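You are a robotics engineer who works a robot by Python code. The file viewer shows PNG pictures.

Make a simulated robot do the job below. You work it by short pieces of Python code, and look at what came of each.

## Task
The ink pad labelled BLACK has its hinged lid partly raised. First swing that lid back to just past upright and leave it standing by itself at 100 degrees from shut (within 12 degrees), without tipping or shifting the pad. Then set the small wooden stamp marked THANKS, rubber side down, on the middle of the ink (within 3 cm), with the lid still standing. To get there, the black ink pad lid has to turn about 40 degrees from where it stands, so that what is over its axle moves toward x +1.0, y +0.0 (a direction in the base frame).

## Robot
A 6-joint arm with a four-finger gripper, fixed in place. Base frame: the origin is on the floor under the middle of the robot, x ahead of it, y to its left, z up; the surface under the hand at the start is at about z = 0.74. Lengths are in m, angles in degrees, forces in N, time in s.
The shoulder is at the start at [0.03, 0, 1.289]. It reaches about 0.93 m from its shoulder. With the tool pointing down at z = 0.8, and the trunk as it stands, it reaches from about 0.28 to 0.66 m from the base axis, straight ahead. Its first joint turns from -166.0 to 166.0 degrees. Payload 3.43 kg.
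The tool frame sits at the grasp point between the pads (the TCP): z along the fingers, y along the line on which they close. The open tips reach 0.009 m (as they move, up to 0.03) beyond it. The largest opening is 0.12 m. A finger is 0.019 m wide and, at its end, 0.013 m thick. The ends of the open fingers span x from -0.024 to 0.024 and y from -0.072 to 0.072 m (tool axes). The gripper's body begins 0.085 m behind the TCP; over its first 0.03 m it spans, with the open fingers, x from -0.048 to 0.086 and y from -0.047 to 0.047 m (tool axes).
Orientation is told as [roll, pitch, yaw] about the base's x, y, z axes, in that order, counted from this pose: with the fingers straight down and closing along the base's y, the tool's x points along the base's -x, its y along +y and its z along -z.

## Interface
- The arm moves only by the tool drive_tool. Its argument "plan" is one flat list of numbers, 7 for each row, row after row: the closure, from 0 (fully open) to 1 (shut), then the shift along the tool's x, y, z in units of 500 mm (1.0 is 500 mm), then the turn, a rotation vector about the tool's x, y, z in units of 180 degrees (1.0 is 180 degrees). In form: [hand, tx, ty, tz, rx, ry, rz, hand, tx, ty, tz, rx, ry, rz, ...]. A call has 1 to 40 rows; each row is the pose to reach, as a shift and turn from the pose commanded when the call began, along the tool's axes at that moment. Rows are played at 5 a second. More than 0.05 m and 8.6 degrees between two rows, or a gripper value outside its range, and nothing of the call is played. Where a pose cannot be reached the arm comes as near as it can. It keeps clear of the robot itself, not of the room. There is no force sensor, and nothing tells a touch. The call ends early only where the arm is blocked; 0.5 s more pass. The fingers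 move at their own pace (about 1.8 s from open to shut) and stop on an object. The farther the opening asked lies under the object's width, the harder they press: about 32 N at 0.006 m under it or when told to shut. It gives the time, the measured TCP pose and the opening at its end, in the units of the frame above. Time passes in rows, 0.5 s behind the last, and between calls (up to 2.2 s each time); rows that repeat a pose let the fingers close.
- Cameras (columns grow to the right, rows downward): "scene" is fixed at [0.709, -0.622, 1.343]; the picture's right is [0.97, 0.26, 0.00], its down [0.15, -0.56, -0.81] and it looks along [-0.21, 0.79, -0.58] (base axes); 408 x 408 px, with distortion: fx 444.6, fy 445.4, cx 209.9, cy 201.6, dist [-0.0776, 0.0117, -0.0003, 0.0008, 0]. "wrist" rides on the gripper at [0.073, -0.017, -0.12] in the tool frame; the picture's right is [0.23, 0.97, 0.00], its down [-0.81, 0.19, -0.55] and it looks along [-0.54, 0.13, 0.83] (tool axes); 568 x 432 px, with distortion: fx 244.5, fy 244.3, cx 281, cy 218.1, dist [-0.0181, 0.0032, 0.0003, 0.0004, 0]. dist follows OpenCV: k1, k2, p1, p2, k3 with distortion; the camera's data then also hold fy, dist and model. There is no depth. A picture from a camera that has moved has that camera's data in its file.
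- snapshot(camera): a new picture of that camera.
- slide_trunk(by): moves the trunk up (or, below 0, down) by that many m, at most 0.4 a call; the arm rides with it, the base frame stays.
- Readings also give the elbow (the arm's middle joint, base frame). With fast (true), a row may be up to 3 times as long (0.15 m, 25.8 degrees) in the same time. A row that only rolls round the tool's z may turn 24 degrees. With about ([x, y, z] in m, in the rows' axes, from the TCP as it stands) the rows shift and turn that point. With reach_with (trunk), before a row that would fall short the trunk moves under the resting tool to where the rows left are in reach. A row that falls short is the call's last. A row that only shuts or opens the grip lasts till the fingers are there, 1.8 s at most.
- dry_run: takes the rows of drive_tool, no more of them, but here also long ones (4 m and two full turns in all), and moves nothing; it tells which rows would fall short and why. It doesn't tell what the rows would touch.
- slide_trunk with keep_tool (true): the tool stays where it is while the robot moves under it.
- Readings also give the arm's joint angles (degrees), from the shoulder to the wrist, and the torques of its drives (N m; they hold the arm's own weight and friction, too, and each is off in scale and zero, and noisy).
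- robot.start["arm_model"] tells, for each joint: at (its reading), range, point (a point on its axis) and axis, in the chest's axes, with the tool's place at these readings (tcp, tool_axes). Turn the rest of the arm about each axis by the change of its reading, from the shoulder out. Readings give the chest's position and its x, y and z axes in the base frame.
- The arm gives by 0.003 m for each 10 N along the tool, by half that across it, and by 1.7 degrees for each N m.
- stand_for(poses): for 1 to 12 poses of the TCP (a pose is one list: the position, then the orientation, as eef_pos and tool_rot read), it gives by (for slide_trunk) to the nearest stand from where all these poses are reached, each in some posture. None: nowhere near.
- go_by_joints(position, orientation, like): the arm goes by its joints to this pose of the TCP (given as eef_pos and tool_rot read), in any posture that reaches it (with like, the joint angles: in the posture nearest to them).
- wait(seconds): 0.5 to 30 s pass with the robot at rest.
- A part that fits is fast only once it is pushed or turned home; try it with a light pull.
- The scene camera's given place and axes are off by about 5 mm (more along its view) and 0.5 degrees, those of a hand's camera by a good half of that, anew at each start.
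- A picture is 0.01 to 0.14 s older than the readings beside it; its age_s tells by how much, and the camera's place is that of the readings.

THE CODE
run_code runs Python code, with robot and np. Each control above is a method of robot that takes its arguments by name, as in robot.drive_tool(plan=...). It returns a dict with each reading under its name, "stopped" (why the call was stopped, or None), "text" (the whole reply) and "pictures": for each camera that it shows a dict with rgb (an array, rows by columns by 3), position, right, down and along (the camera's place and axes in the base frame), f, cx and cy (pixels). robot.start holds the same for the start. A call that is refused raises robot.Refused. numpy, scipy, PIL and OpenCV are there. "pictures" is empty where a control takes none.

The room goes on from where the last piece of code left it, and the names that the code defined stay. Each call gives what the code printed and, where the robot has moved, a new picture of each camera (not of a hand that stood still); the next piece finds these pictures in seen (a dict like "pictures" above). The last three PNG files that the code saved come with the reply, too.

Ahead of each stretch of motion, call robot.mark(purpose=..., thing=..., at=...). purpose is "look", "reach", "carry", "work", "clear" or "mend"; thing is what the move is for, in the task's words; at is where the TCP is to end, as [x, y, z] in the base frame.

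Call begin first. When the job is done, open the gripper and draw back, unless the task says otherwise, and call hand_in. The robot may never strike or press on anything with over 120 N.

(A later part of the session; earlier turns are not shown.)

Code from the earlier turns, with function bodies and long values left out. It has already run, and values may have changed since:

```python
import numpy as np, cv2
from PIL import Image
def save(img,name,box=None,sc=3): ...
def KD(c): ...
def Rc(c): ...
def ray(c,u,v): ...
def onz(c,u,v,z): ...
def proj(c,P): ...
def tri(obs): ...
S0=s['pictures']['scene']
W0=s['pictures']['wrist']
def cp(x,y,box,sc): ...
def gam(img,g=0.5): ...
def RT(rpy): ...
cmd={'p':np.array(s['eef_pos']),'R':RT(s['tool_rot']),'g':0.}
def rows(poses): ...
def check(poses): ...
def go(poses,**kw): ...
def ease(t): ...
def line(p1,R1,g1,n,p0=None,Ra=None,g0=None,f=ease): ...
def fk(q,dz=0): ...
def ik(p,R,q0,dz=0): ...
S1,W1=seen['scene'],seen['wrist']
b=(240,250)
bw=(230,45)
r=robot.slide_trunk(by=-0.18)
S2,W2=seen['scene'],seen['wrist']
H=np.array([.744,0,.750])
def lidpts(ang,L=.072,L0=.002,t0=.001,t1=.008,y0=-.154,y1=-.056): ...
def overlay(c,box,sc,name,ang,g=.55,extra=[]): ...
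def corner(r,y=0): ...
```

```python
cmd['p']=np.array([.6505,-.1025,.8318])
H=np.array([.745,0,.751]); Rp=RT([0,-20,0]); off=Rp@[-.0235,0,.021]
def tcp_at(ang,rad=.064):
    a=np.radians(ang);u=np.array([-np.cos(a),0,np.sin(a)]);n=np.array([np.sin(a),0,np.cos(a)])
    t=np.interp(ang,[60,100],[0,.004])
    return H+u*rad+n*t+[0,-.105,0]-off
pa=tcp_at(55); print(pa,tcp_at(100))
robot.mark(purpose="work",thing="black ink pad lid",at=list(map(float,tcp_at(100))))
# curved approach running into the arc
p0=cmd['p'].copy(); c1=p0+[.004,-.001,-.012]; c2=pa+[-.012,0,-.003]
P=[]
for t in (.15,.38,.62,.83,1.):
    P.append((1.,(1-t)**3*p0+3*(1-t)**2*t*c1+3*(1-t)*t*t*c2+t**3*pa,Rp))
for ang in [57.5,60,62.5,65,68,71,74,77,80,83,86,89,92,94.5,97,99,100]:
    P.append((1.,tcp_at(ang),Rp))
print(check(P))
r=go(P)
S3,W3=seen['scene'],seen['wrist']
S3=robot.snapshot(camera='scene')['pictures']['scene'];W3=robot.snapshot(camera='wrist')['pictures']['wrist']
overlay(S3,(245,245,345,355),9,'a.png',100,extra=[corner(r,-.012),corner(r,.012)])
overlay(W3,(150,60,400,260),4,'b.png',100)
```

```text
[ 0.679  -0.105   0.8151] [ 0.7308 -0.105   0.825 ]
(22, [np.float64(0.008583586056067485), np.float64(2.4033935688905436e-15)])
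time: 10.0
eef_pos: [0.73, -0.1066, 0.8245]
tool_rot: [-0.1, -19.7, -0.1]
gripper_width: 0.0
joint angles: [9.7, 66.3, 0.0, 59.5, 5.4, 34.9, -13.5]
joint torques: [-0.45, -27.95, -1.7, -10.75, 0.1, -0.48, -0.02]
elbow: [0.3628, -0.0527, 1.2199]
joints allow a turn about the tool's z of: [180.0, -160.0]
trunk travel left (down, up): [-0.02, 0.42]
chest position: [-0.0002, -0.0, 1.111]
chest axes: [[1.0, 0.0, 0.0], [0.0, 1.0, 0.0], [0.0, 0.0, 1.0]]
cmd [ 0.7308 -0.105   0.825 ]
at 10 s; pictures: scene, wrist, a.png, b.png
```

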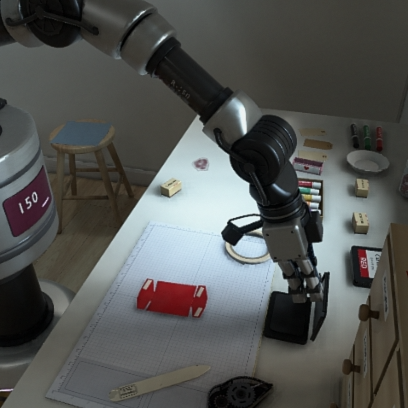

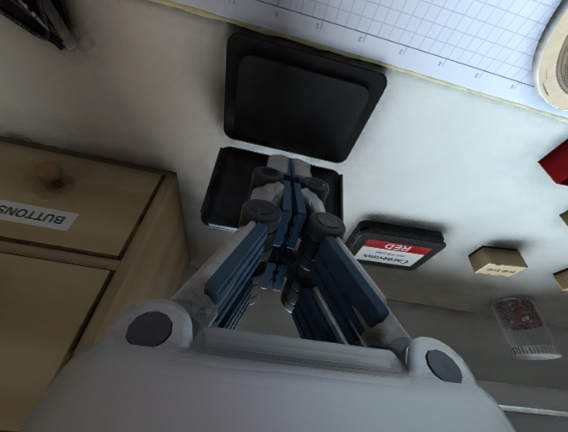

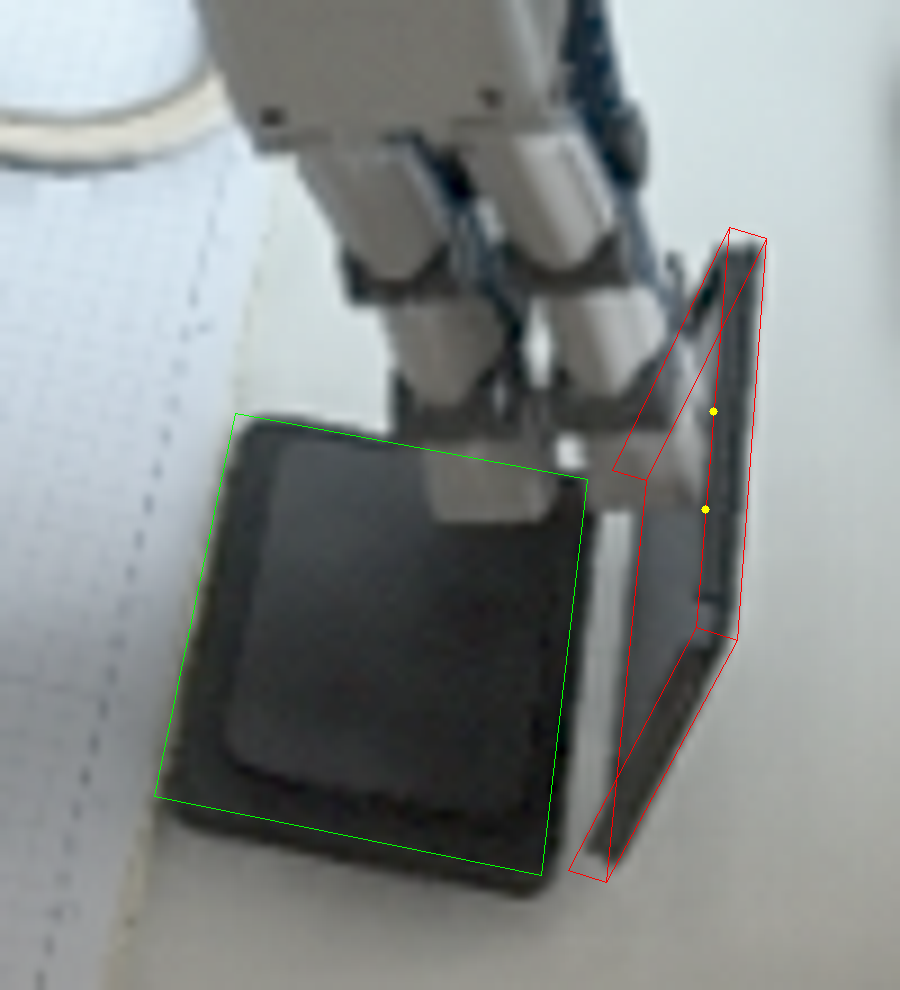

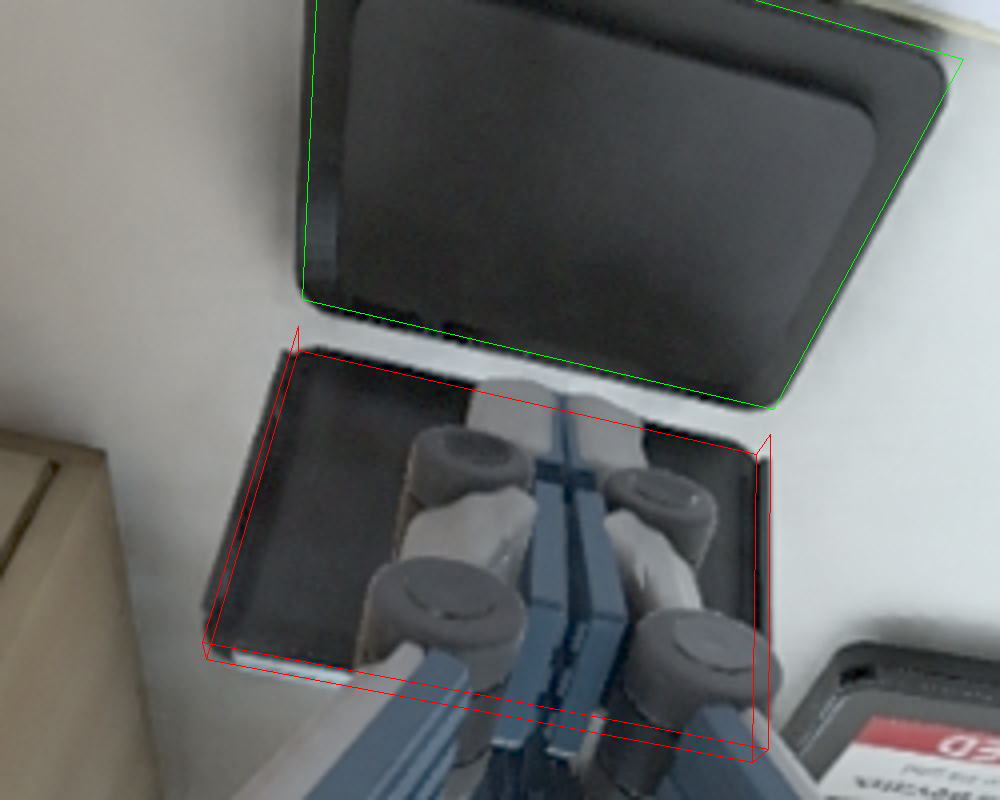

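```python
def bez(pts,t):
    pts=[np.array(p,float) for p in pts]
    while len(pts)>1: pts=[a*(1-t)+b*t for a,b in zip(pts[:-1],pts[1:])]
    return pts[0]
def curve(pts,rpy0,rpy1,g0,g1,n,rw=(0,1),gw=(0,1)):
    T=np.linspace(0,1,400);C=np.array([bez(pts,t) for t in T]);L=np.r_[0,np.cumsum(np.linalg.norm(np.diff(C,axis=0),axis=1))]
    out=[]
    for i in range(1,n+1):
        e=ease(i/n);p=bez(pts,np.interp(e*L[-1],L,T))
        a=np.clip((e-rw[0])/(rw[1]-rw[0]),0,1); g=np.clip((e-gw[0])/(gw[1]-gw[0]),0,1)
        out.append((g0+(g1-g0)*g,p,RT(np.array(rpy0)*(1-a)+np.array(rpy1)*a)))
    return out
stamp=np.array([.3908,.209]); yaw=69.1
Rg=RT([0,-5,yaw]); zt=Rg[:,2]
grasp=np.r_[stamp,.752]-zt*.018
pre=grasp-zt*.065
print(grasp,pre)
P=curve([cmd['p'],cmd['p']+[-.10,0,.05],(.45,.17,.92),pre],[0,-20,0],[0,-5,yaw],1,.5,20,rw=(0.03,.95),gw=(.15,.7))
print(check(P))
q=r['joint angles']
for g,p,R in P:
    q,e=ik(p,R,q,-.178); print(round(g,2),p,q.round(0),round(e,1))
print(robot.dry_run(plan=rows(P))['text'])
```

```text
[0.3902 0.2075 0.7699] [0.3882 0.2022 0.8347]
(20, [np.float64(0.03635178686531531), np.float64(5.745029981333668)])
1.0 [ 0.7276 -0.1049  0.8266] [ 10.  66.   0.  61.   6.  34. -14.] 0.0
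1.0 [ 0.7186 -0.1037  0.8309] [ 10.  63.   0.  64.   6.  32. -14.] 0.0
1.0 [ 0.7046 -0.0997  0.8372] [ 10.  61.   0.  69.   8.  31. -18.] 0.0
1.0 [ 0.6867 -0.0914  0.8446] [ 10.  58.   0.  74.  10.  30. -23.] 0.0
0.99 [ 0.6661 -0.0786  0.8522] [  9.  54.   0.  80.  12.  29. -28.] 0.0
0.94 [ 0.6438 -0.0616  0.8596] [  8.  51.   0.  85.  13.  29. -33.] 0.0
0.88 [ 0.6203 -0.041   0.8664] [  7.  47.   0.  91.  14.  28. -38.] 0.0
0.82 [ 0.5961 -0.0176  0.8723] [  5.  44.   0.  96.  15.  28. -42.] 0.0
0.75 [0.5715 0.0078 0.877 ] [  2.  41.   0. 100.  16.  28. -45.] 0.0
0.68 [0.5471 0.0344 0.8804] [ -1.  39.   0. 105.  15.  27. -48.] 0.0
0.61 [0.5229 0.0616 0.8823] [ -4.  37.   0. 108.  15.  27. -50.] 0.0
0.55 [0.4995 0.0884 0.8824] [ -8.  35.   0. 111.  14.  26. -51.] 0.0
0.5 [0.4771 0.1141 0.8806] [-11.  34.   0. 114.  13.  26. -52.] 0.0
0.5 [0.4561 0.138  0.8768] [-15.  34.   0. 116.  12.  25. -52.] 0.0
0.5 [0.437  0.159  0.8709] [-19.  34.   0. 118.  11.  24. -52.] 0.0
0.5 [0.4202 0.1763 0.863 ] [-22.  34.   0. 119.  10.  23. -52.] 0.0
0.5 [0.4064 0.1891 0.8537] [-25.  35.   0. 120.  10.  22. -52.] 0.0
0.5 [0.3963 0.1972 0.8444] [-26.  36.   0. 121.  10.  20. -52.] 0.0
0.5 [0.3902 0.2011 0.8374] [-27.  37.   0. 121.  10.  19. -52.] 0.0
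0.5 [0.3882 0.2022 0.8347] [-28.  37.   0. 122.  11.  18. -52.] 0.0
every row is in reach
at 10 s; pictures: scene, wrist
```

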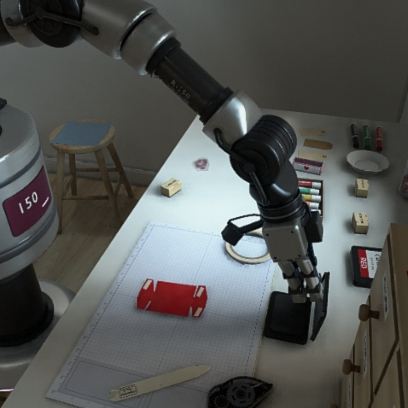

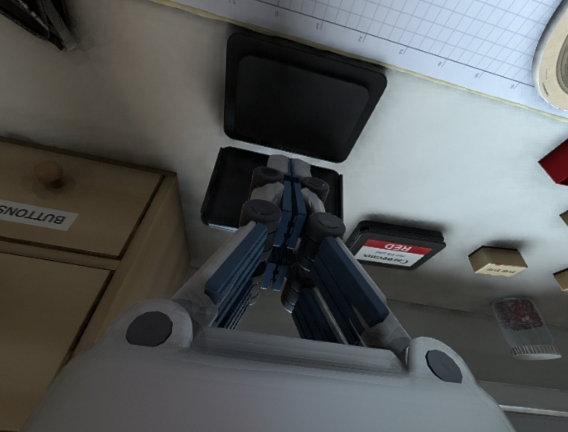

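```python
robot.mark(purpose="reach",thing="THANKS stamp",at=list(map(float,grasp)))
r=go(P)
S4=robot.snapshot(camera='scene')['pictures']['scene'];W4=robot.snapshot(camera='wrist')['pictures']['wrist']
overlay(S4,(245,245,345,355),9,'a.png',99)
save(W4['rgb'],'b.png',box=(180,40,400,240),sc=5)
save(gam(S4['rgb'],.7),'c.png',box=(130,110,220,210),sc=10)
```

```text
time: 14.5
eef_pos: [0.3879, 0.2046, 0.833]
tool_rot: [-0.3, -4.9, 69.1]
gripper_width: 0.06
joint angles: [-27.8, 36.8, 0.0, 121.9, 9.9, 17.6, -50.7]
joint torques: [0.45, -18.35, -1.99, -6.12, 0.26, 0.08, -0.04]
elbow: [0.2421, 0.1112, 1.3733]
joints allow a turn about the tool's z of: [220.0, -120.0]
trunk travel left (down, up): [-0.02, 0.42]
chest position: [-0.0002, -0.0, 1.111]
chest axes: [[1.0, 0.0, 0.0], [0.0, 1.0, 0.0], [0.0, 0.0, 1.0]]
cmd [0.3882 0.2022 0.8347]
at 15 s; pictures: scene, wrist, a.png, b.png, c.png
```

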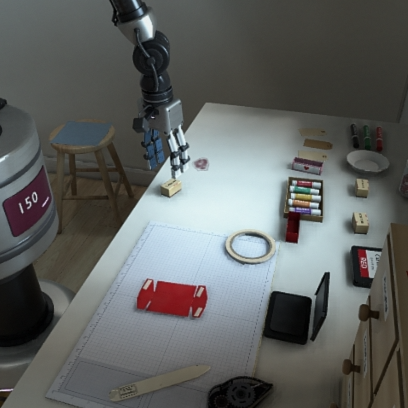

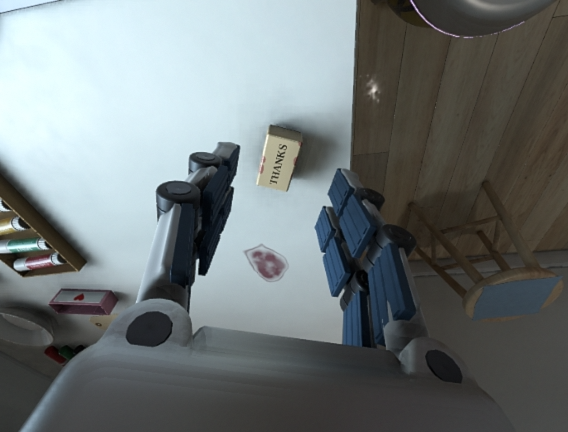

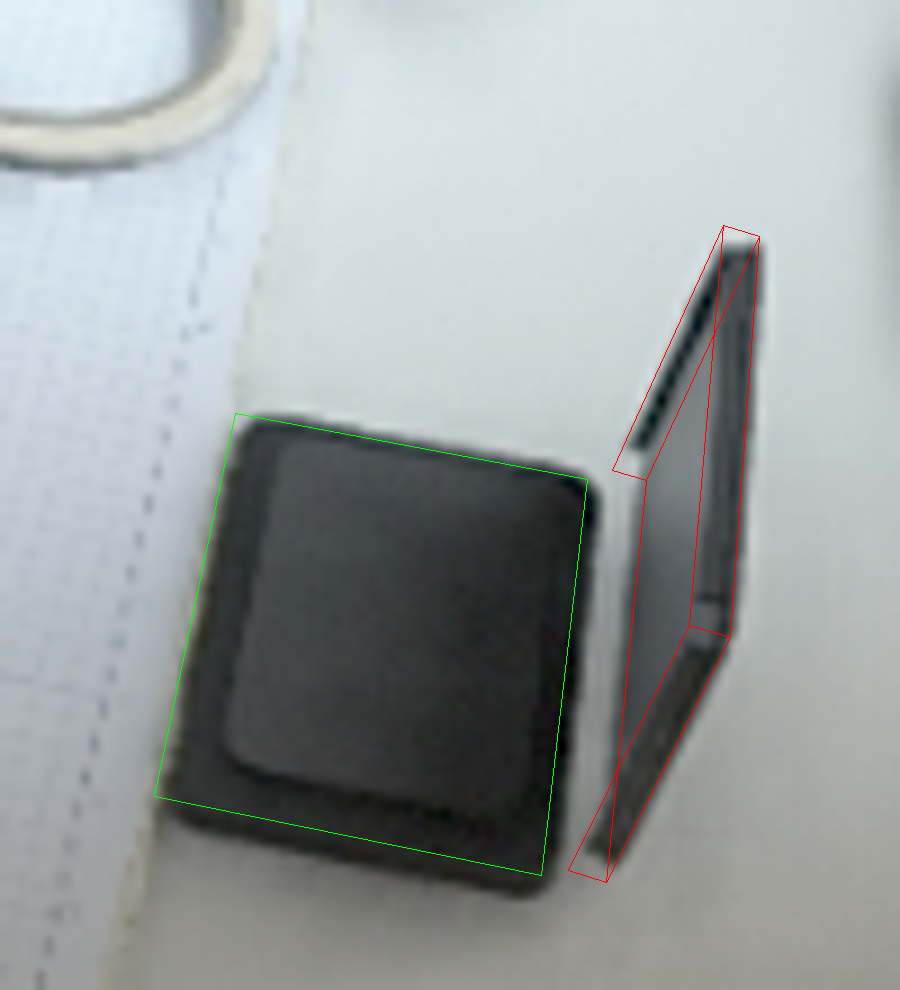

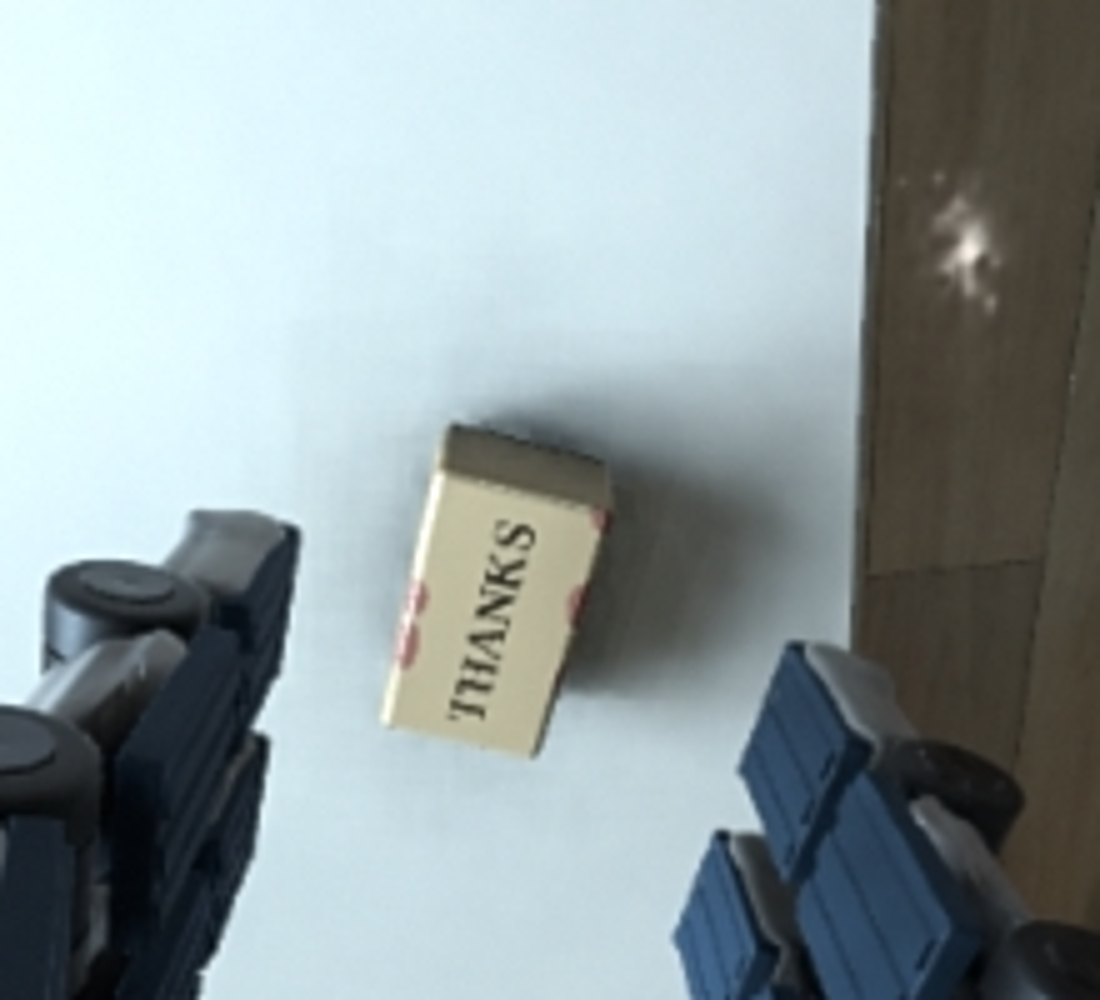

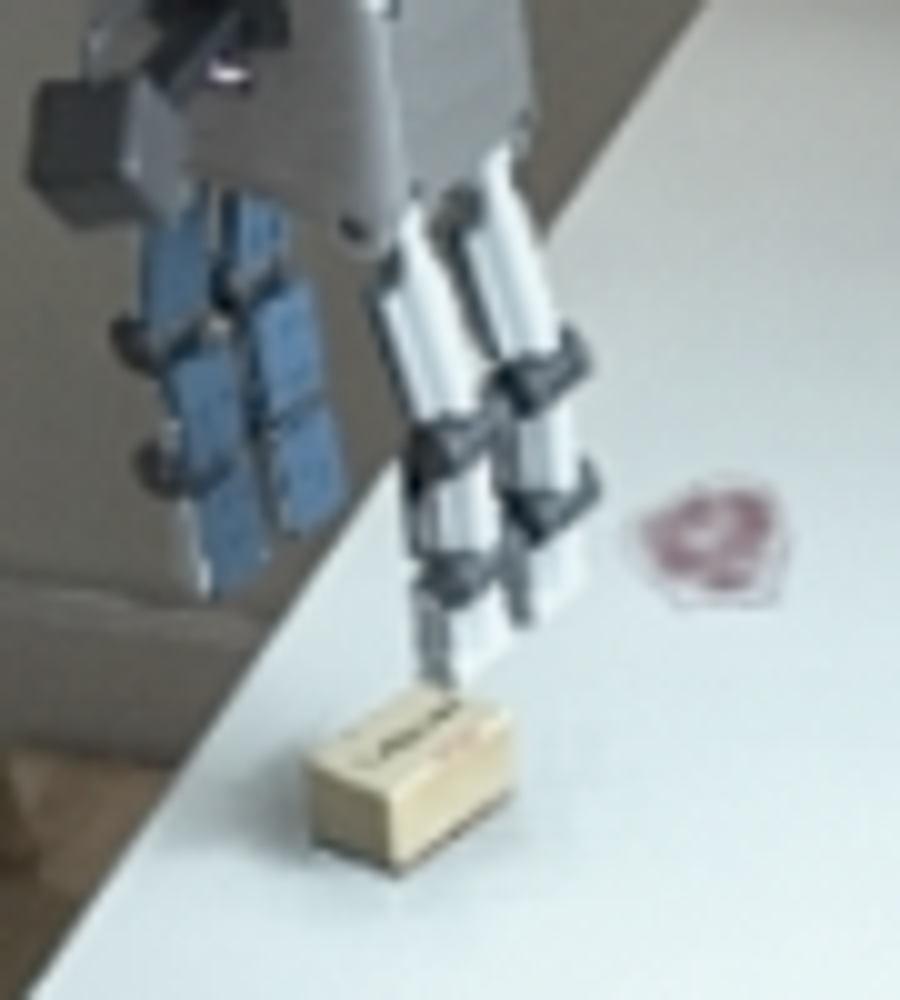

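```python
bw=(180,40)
cs=[(437,470),(612,510),(535,759),(382,724)]
for z in (.764,.766):
    C=np.array([onz(W4,*cp(*p,bw,5),z) for p in cs]); d=(C[3]+C[2]-C[0]-C[1])/2
    print(C,C.mean(0),np.degrees(np.arctan2(d[1],d[0])),np.linalg.norm(d),np.linalg.norm(C[1]-C[0]))
print(tri([(W0,*cp(228,85,(370,0),12)),(W4,*cp(437,470,bw,5)),(S0,*cp(305,392,(150,165),16))]))
print(tri([(W0,*cp(705,145,(370,0),12)),(W4,*cp(535,759,bw,5)),(S0,*cp(365,203,(150,165),16))]))
Rm=RT(r['tool_rot']);pm=np.array(r['eef_pos'])
for zz in (.015,.02,.025): print(zz,((proj(W4,[pm+Rm@[.024,y,zz] for y in(-.03,.03)])-bw+.5)*5).round())
```

```text
[[0.3982 0.1822 0.764 ]
 [0.3728 0.1915 0.764 ]
 [0.3897 0.2342 0.764 ]
 [0.4149 0.2241 0.764 ]] [0.3939 0.208  0.764 ] 68.34622031975577 0.045505625936451695 0.027001000769132567
[[0.3979 0.1815 0.766 ]
 [0.3729 0.1907 0.766 ]
 [0.3896 0.2329 0.766 ]
 [0.4145 0.223  0.766 ]] [0.3937 0.207  0.766 ] 68.34622031975576 0.04500391010473779 0.02670330506054239
(array([0.3963, 0.1814, 0.7678]), [array([-1.4,  1.3]), array([2. , 0.4]), array([ 0. , -0.3])])
(array([0.3883, 0.2327, 0.7671]), [array([-1.2,  0.9]), array([1.5, 0.3]), array([ 0.1, -0.2])])
0.015 [[304. 560.]
 [811. 675.]]
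0.02 [[310. 545.]
 [802. 658.]]
0.025 [[316. 532.]
 [794. 643.]]
at 15 s; pictures: none, as the robot has not moved
```

```python
Rg=RT([0,-5,68.6]); zt=Rg[:,2]
grasp=np.array([.3925,.2070,.7565])-zt*.017
robot.mark(purpose="reach",thing="THANKS stamp",at=list(map(float,grasp)))
P=line(grasp,Rg,.5,7)
P+=[(.83,grasp,Rg)]
print(check(P))
r=go(P)
S5=robot.snapshot(camera='scene')['pictures']['scene'];W5=robot.snapshot(camera='wrist')['pictures']['wrist']
save(W5['rgb'],'b.png',box=(200,80,380,260),sc=5)
save(gam(S5['rgb'],.7),'c.png',box=(135,145,205,210),sc=12)
```

```text
(8, [np.float64(0.013079528006687467), np.float64(0.10641399416908805)])
time: 17.6
eef_pos: [0.3909, 0.2048, 0.772]
tool_rot: [0.0, -5.4, 68.6]
gripper_width: 0.0282
joint angles: [-27.5, 46.5, 0.0, 119.4, 19.0, 10.7, -59.7]
joint torques: [0.39, -19.15, -1.37, -4.18, 0.08, 0.12, -0.12]
elbow: [0.2794, 0.1293, 1.3277]
joints allow a turn about the tool's z of: [230.0, -110.0]
trunk travel left (down, up): [-0.02, 0.42]
chest position: [-0.0002, -0.0, 1.111]
chest axes: [[1.0, 0.0, 0.0], [0.0, 1.0, 0.0], [0.0, 0.0, 1.0]]
cmd [0.392  0.2056 0.7734]
at 18 s; pictures: scene, wrist, b.png, c.png
```

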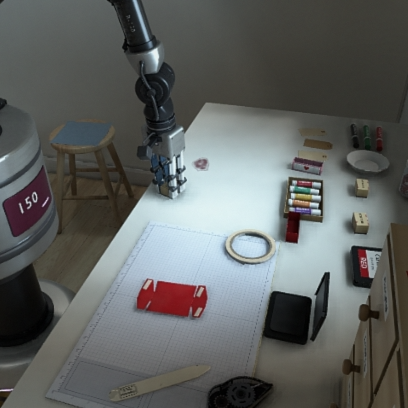

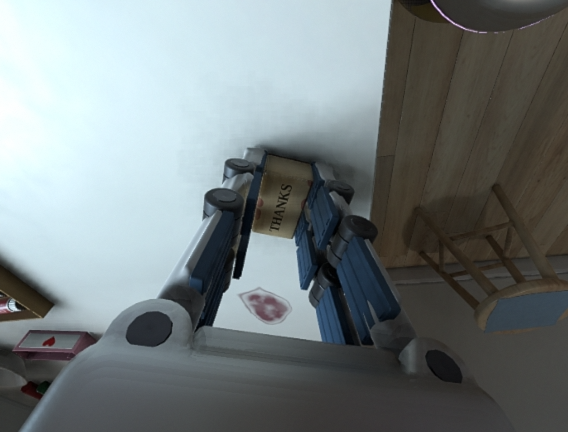

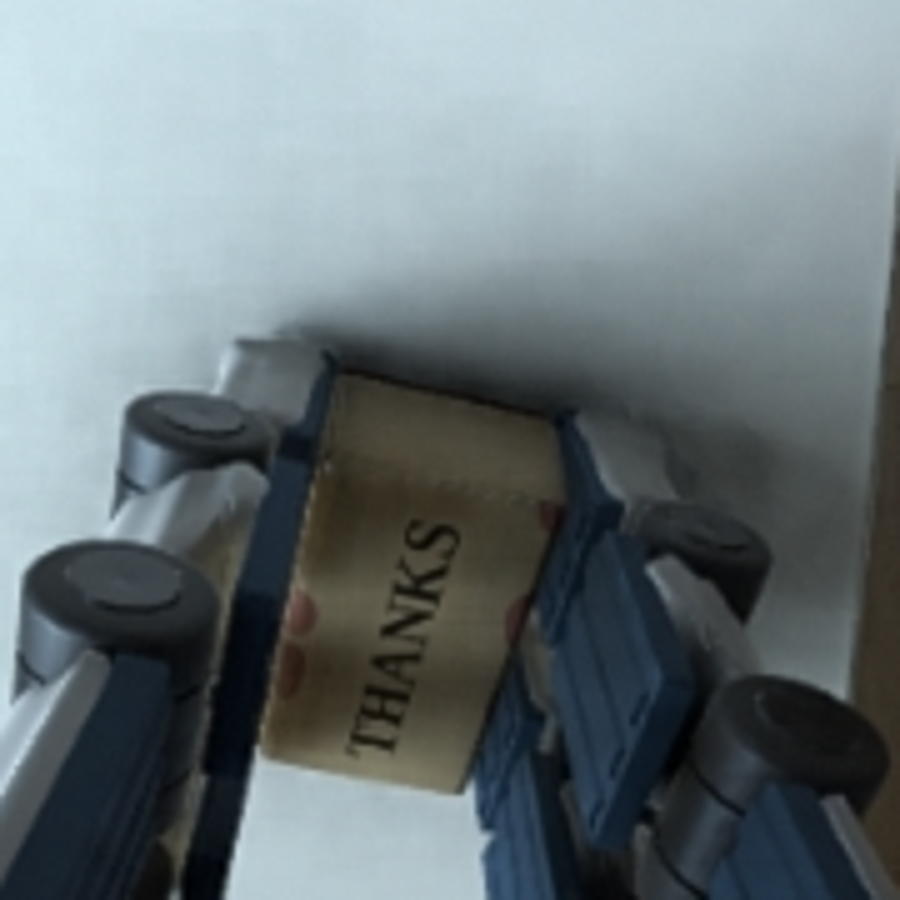

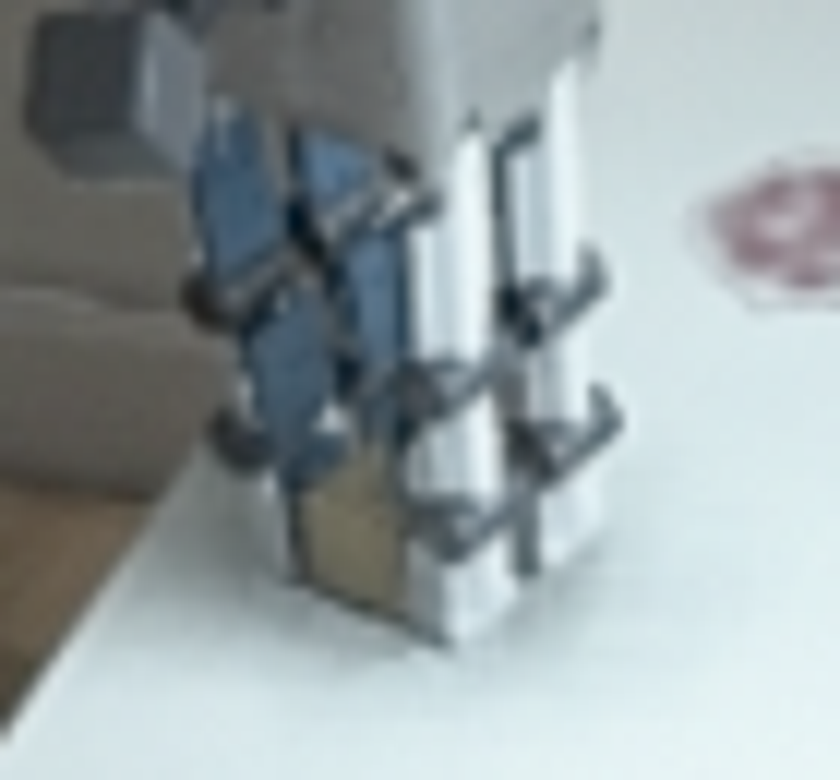

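```python
r5=r
save(gam(W3['rgb'],.45),'a.png',box=(215,20,400,175),sc=6)
save(gam(W2['rgb'],.45),'b.png',box=(210,125,345,215),sc=8)
save(gam(W1['rgb'],.45),'c.png',box=(240,45,335,130),sc=11)
```

```text
at 18 s; pictures: a.png, b.png, c.png
```

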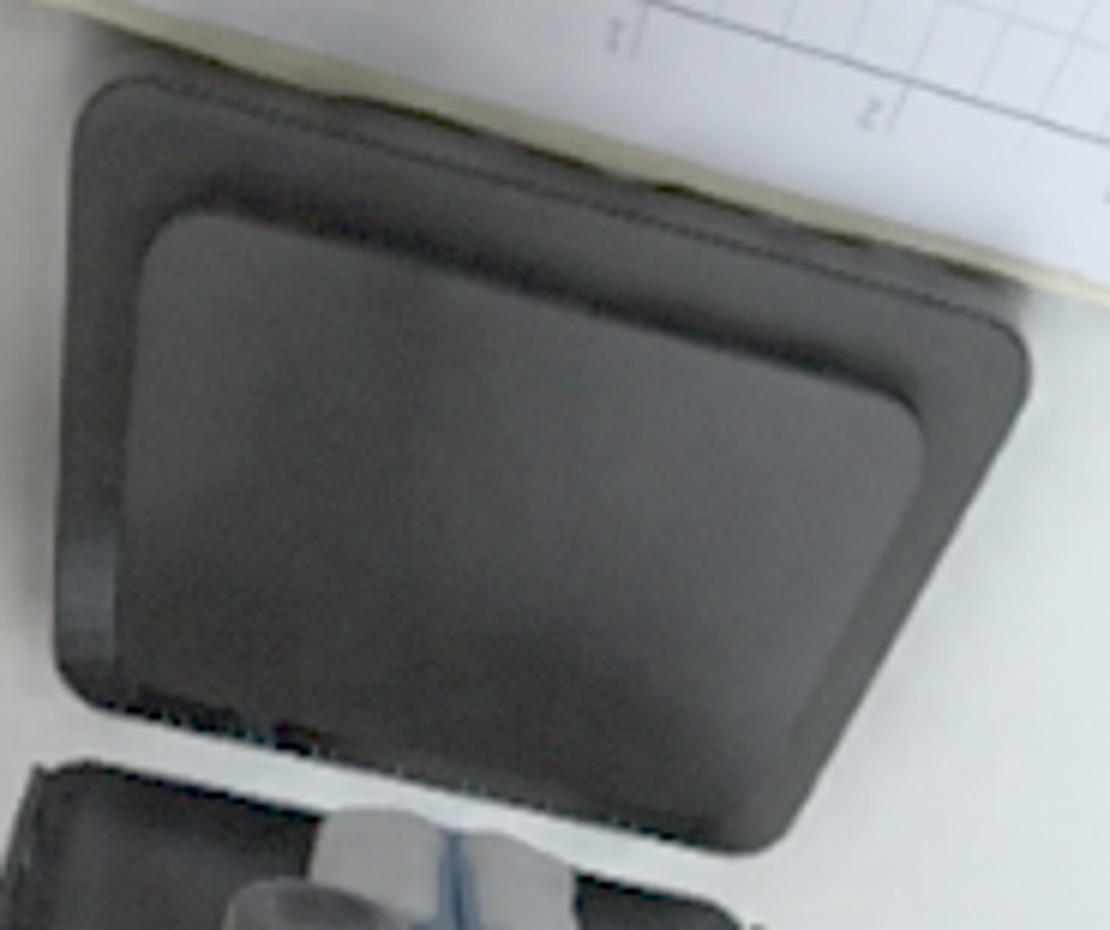

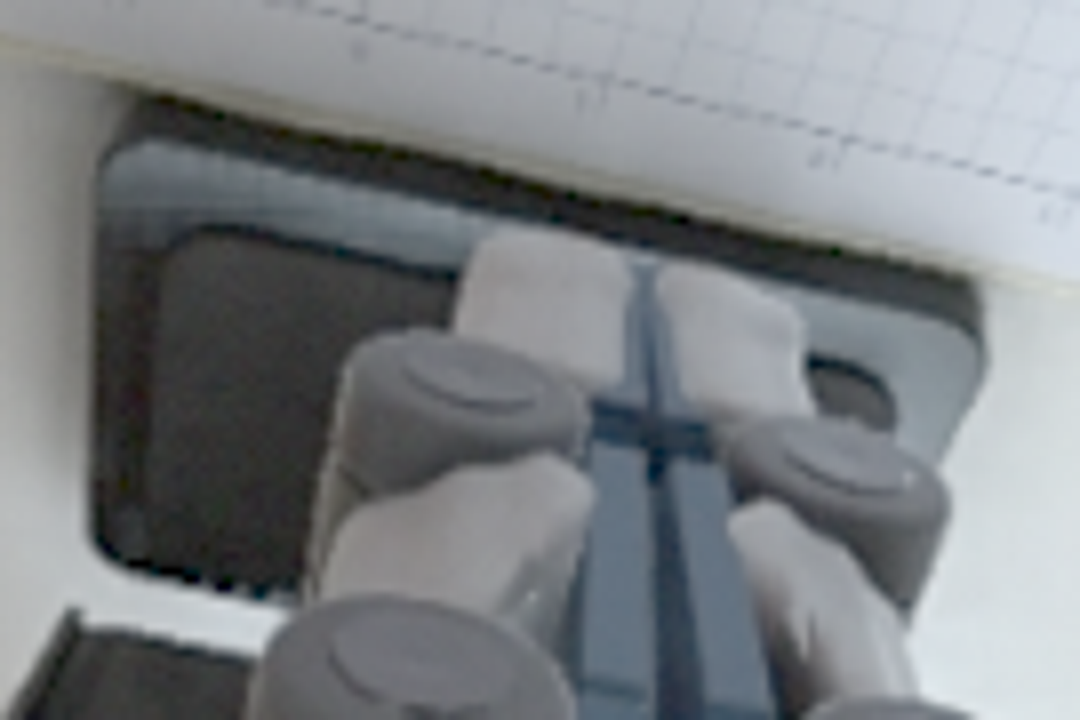

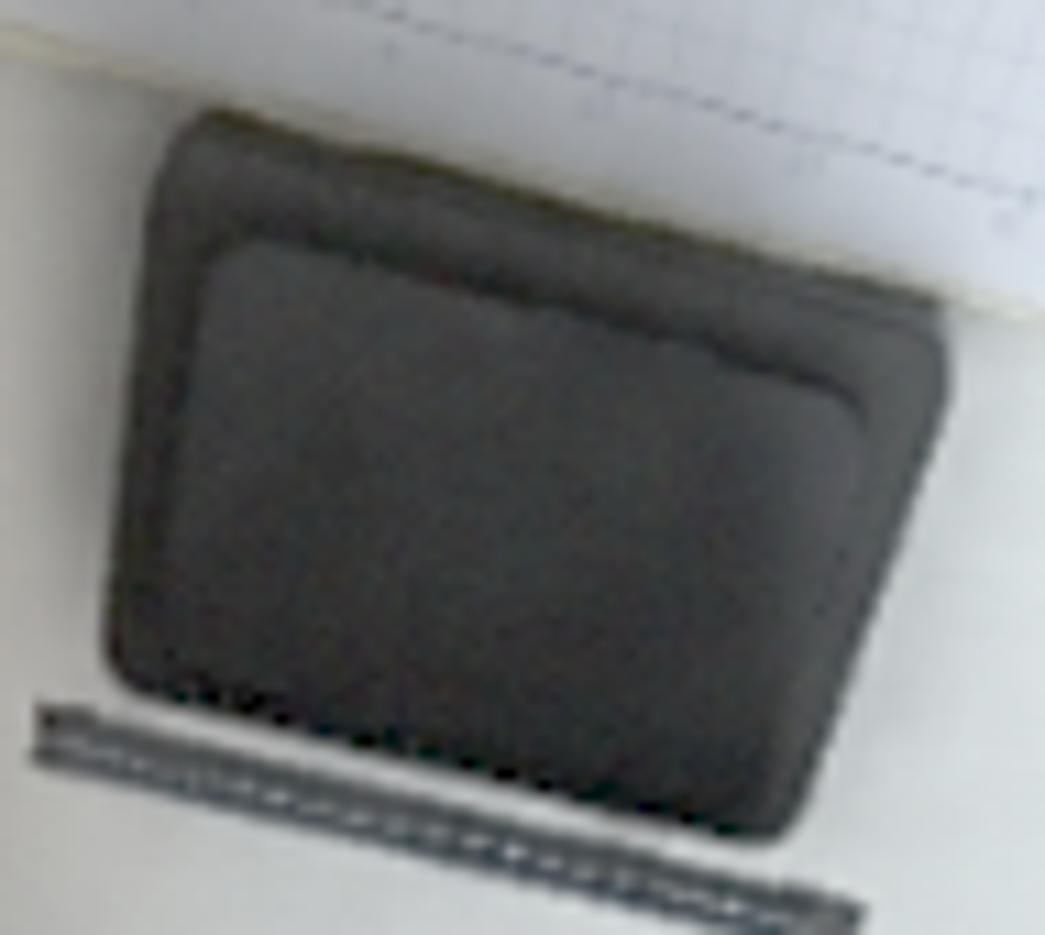

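```python
b3=(215,20);b2=(210,125);b1=(240,45)
print('ink c1',tri([(W3,*cp(165,228,b3,6)),(W2,*cp(178,247,b2,8)),(W1,*cp(222,258,b1,11))]))
print('ink c2',tri([(W3,*cp(912,412,b3,6)),(W2,*cp(884,393,b2,8)),(W1,*cp(855,410,b1,11))]))
print('base c1',tri([(W3,*cp(97,92,b3,6)),(W2,*cp(117,152,b2,8))]))
print('base c2',tri([(W3,*cp(1018,337,b3,6)),(W2,*cp(975,335,b2,8))]))
print('base back',tri([(W3,*cp(72,692,b3,6)),(W2,*cp(103,555,b2,8)),(W1,*cp(113,680,b1,11))]))
print('mat 1',tri([(W3,*cp(647,5,b3,6)),(W2,*cp(608,80,b2,8))]))
print('mat 2',tri([(W3,*cp(907,80,b3,6)),(W2,*cp(848,138,b2,8))]))
for z in (.75,.753):
  print([onz(W3,*cp(*p,b3,6),z) for p in [(540,287),(125,480),(860,610),(450,760)]])
Rpl=RT([0,-5,0])
place=np.array([.7075,-.105,.7565+.0135])-Rpl[:,2]*.017
above=place+[-.004,0,.035]
P=curve([cmd['p'],cmd['p']+[0,0,.15],above+[-.07,.05,.12],above],[0,-5,68.6],[0,-5,0],.83,.83,22,rw=(.1,.88))
print(place,check(P))
q=r['joint angles']
for g,p,R in P+[(.83,place,Rpl)]:
    q,e=ik(p,R,q,-.178); print(round(g,2),p,q.round(0),round(e,1))
print(robot.dry_run(plan=rows(P+[(.83,place,Rpl)]))['text'])
```

```text
ink c1 (array([ 0.6826, -0.1449,  0.7552]), [array([ 0.4, -0.7]), array([-0.4, -0.1]), array([0. , 0.4])])
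ink c2 (array([ 0.6809, -0.0674,  0.7551]), [array([1.8, 0. ]), array([-0.9, -0.6]), array([-0.2,  0.4])])
base c1 (array([ 0.6741, -0.1523,  0.7528]), [array([0.7, 0.1]), array([-0.5, -0.1])])
base c2 (array([ 0.6733, -0.0596,  0.7514]), [array([1.4, 0.7]), array([-1. , -0.5])])
base back (array([ 0.7407, -0.1524,  0.7507]), [array([ 0.5, -0.9]), array([-0.2,  0.2]), array([-0.2,  0.3])])
mat 1 (array([ 0.6581, -0.1045,  0.7441]), [array([0.8, 0.3]), array([-0.6, -0.2])])
mat 2 (array([ 0.6576, -0.0791,  0.7448]), [array([1. , 0.4]), array([-0.7, -0.3])])
[array([ 0.6811, -0.1081,  0.75  ]), array([ 0.7121, -0.148 ,  0.75  ]), array([ 0.7053, -0.0616,  0.75  ]), array([ 0.7391, -0.103 ,  0.75  ])]
[array([ 0.68  , -0.1083,  0.753 ]), array([ 0.7104, -0.1476,  0.753 ]), array([ 0.7038, -0.0628,  0.753 ]), array([ 0.7369, -0.1034,  0.753 ])]
[ 0.706  -0.105   0.7869] (22, [np.float64(0.03536312632725688), np.float64(5.9799842031247135)])
0.83 [0.392  0.2056 0.7766] [-28.  46.   0. 119.  16.  12. -57.] 0.0
0.83 [0.3925 0.205  0.7855] [-28.  45.   0. 119.  15.  13. -55.] 0.0
0.83 [0.3946 0.2028 0.7994] [-27.  43.   0. 120.  13.  14. -54.] 0.0
0.83 [0.3996 0.1973 0.8168] [-26.  40.   0. 120.  12.  17. -53.] 0.0
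0.83 [0.4088 0.1874 0.8355] [-25.  38.   0. 119.  10.  20. -51.] 0.0
0.83 [0.4223 0.1729 0.8531] [-22.  36.   0. 118.   8.  23. -47.] 0.0
0.83 [0.4395 0.1546 0.8684] [-19.  34.   0. 116.   7.  25. -44.] 0.0
0.83 [0.4596 0.1332 0.8808] [-16.  34.   0. 114.   6.  28. -40.] 0.0
0.83 [0.4818 0.1098 0.8902] [-12.  34.   0. 111.   5.  31. -37.] 0.0
0.83 [0.5054 0.085  0.8965] [ -9.  35.   0. 107.   5.  34. -34.] 0.0
0.83 [0.5298 0.0597 0.8998] [ -6.  37.   0. 102.   4.  36. -31.] 0.0
0.83 [0.5545 0.0343 0.9004] [ -3.  40.   0.  97.   3.  39. -27.] 0.0
0.83 [0.5788 0.0096 0.8981] [ -0.  43.   0.  91.   3.  42. -23.] 0.0
0.83 [ 0.6023 -0.014   0.8932] [  2.  47.   0.  85.   2.  44. -19.] 0.0
0.83 [ 0.6244 -0.0357  0.8859] [  4.  51.   0.  78.   2.  47. -15.] 0.0
0.83 [ 0.6445 -0.0551  0.8765] [  5.  55.   0.  71.   1.  49. -12.] 0.0
0.83 [ 0.6622 -0.0715  0.8654] [ 7. 59.  0. 64.  1. 52. -8.] 0.0
0.83 [ 0.6768 -0.0846  0.8533] [ 8. 63.  0. 58.  1. 54. -8.] 0.0
0.83 [ 0.6881 -0.0942  0.8415] [ 8. 67.  0. 52.  1. 56. -9.] 0.0
0.83 [ 0.696  -0.1005  0.8314] [ 9. 70.  0. 47.  1. 58. -9.] 0.0
0.83 [ 0.7005 -0.1039  0.8245] [ 9. 72.  0. 44.  1. 59. -9.] 0.0
0.83 [ 0.702  -0.105   0.8219] [ 9. 73.  0. 43.  1. 59. -9.] 0.0
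0.83 [ 0.706  -0.105   0.7869] [ 9. 79.  0. 38.  1. 59. -9.] 0.0
every row is in reach
at 18 s; pictures: scene, wrist
```

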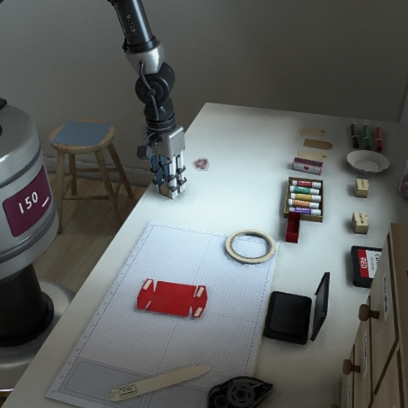

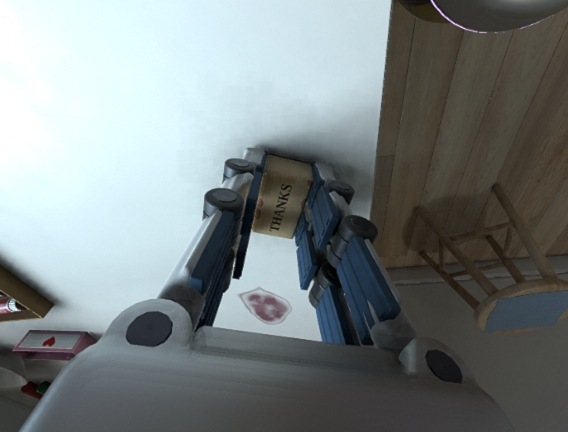

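```python
robot.mark(purpose="carry",thing="THANKS stamp",at=list(map(float,place)))
r=go(P)
S6=robot.snapshot(camera='scene')['pictures']['scene'];W6=robot.snapshot(camera='wrist')['pictures']['wrist']
overlay(S6,(245,245,345,355),9,'a.png',99)
overlay(W6,(180,70,410,290),4,'b.png',99)
```

```text
time: 22.6
eef_pos: [0.7026, -0.1063, 0.8213]
tool_rot: [-0.1, -5.2, 0.0]
gripper_width: 0.0282
joint angles: [9.2, 72.6, 0.0, 43.8, 0.7, 58.5, -9.5]
joint torques: [-0.05, -29.21, -1.39, -11.39, 0.13, 0.15, 0.07]
elbow: [0.3737, -0.0564, 1.179]
joints allow a turn about the tool's z of: [180.0, -160.0]
trunk travel left (down, up): [-0.02, 0.42]
chest position: [-0.0002, -0.0, 1.111]
chest axes: [[1.0, 0.0, 0.0], [0.0, 1.0, 0.0], [0.0, 0.0, 1.0]]
cmd [ 0.702  -0.105   0.8219]
at 23 s; pictures: scene, wrist, a.png, b.png
```

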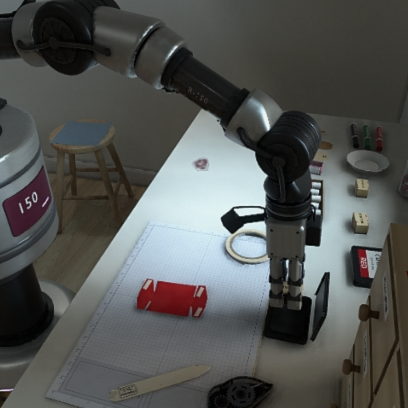

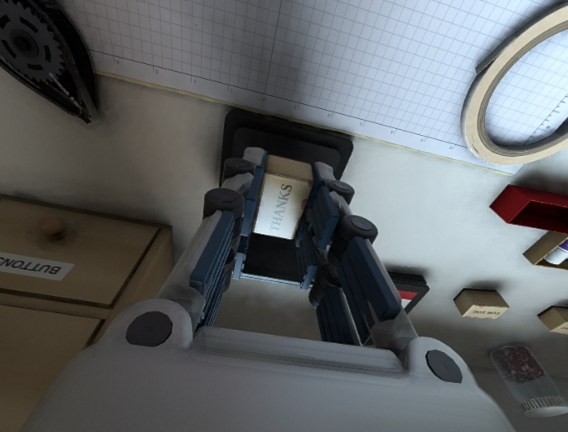

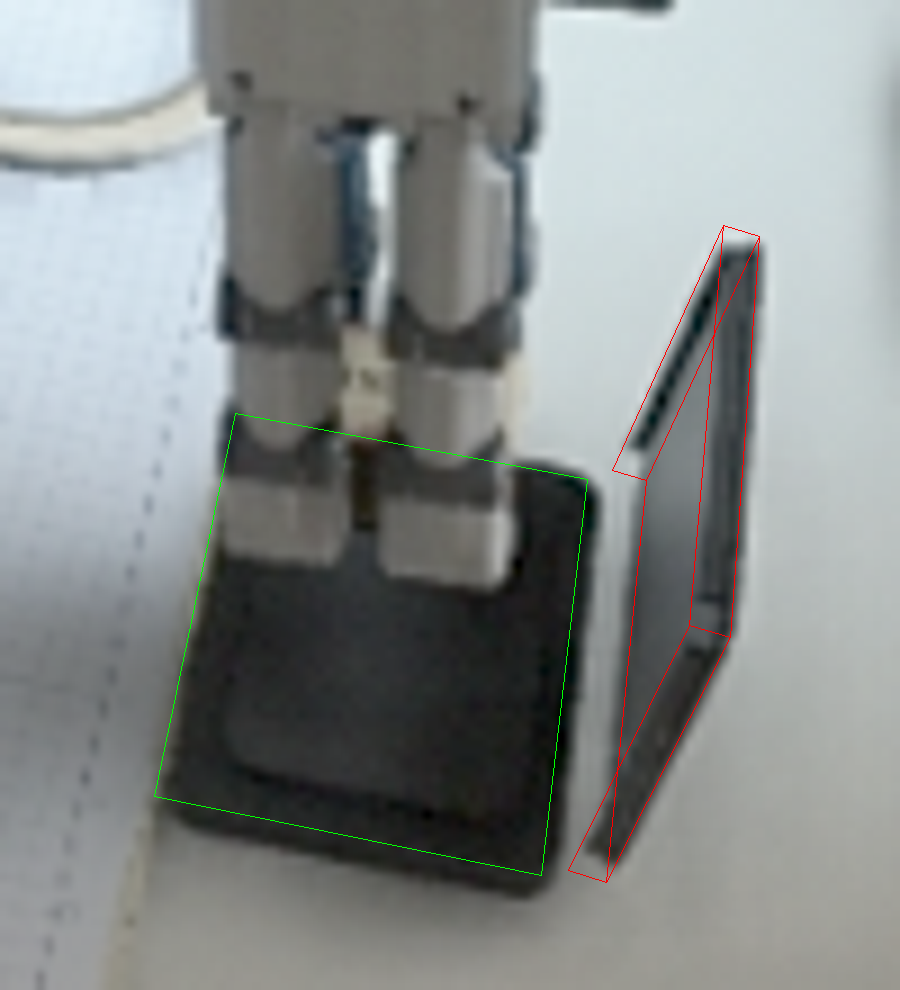

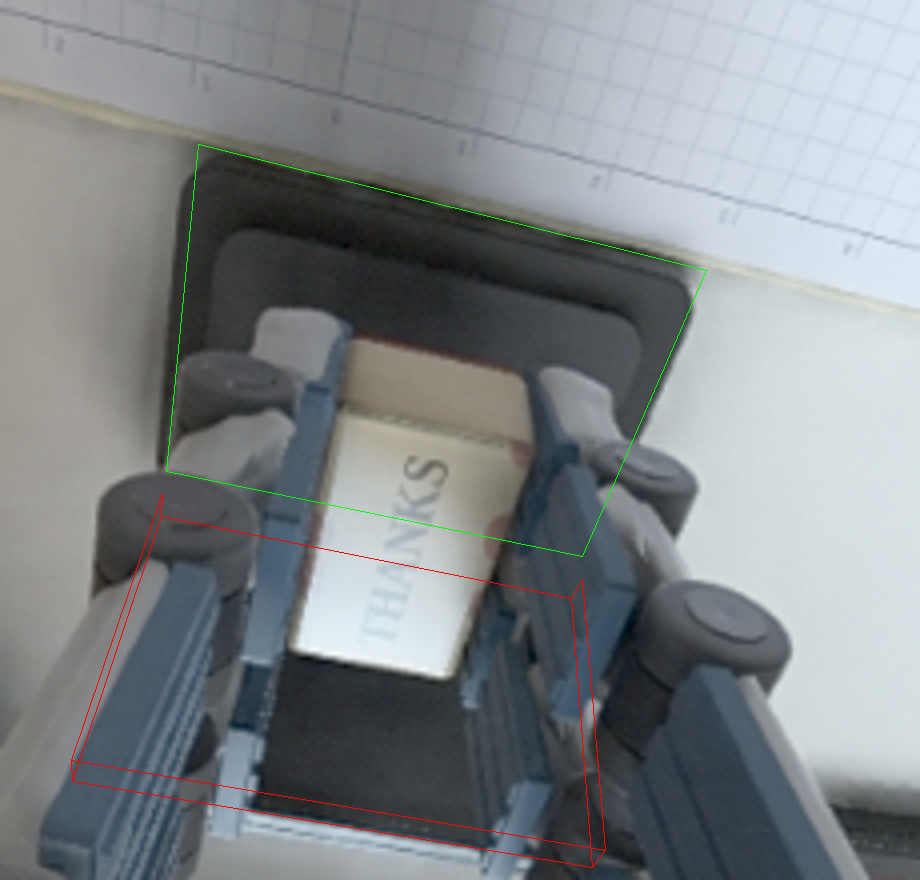

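```python
r6=r
place=np.array([.7055,-.1045,.7860]); Rpl=RT([0,-5.2,0])
robot.mark(purpose="carry",thing="THANKS stamp",at=list(map(float,place)))
P=line(place,Rpl,.83,7,f=lambda t:ease(t)**.8)
r=go(P)
S7=robot.snapshot(camera='scene')['pictures']['scene'];W7=robot.snapshot(camera='wrist')['pictures']['wrist']
overlay(S7,(245,245,345,355),9,'a.png',99)
overlay(W7,(180,70,410,290),4,'b.png',99)
```

```text
time: 24.5
eef_pos: [0.7062, -0.1058, 0.7847]
tool_rot: [-0.1, -5.2, 0.0]
gripper_width: 0.0282
joint angles: [9.1, 78.4, 0.0, 38.3, 0.7, 58.3, -9.3]
joint torques: [0.11, -29.88, -2.29, -10.48, -0.04, -0.13, 0.0]
elbow: [0.3786, -0.0593, 1.1455]
joints allow a turn about the tool's z of: [180.0, -160.0]
trunk travel left (down, up): [-0.02, 0.42]
chest position: [-0.0002, -0.0, 1.111]
chest axes: [[1.0, 0.0, 0.0], [0.0, 1.0, 0.0], [0.0, 0.0, 1.0]]
cmd [ 0.7055 -0.1045  0.786 ]
at 25 s; pictures: scene, wrist, a.png, b.png
```

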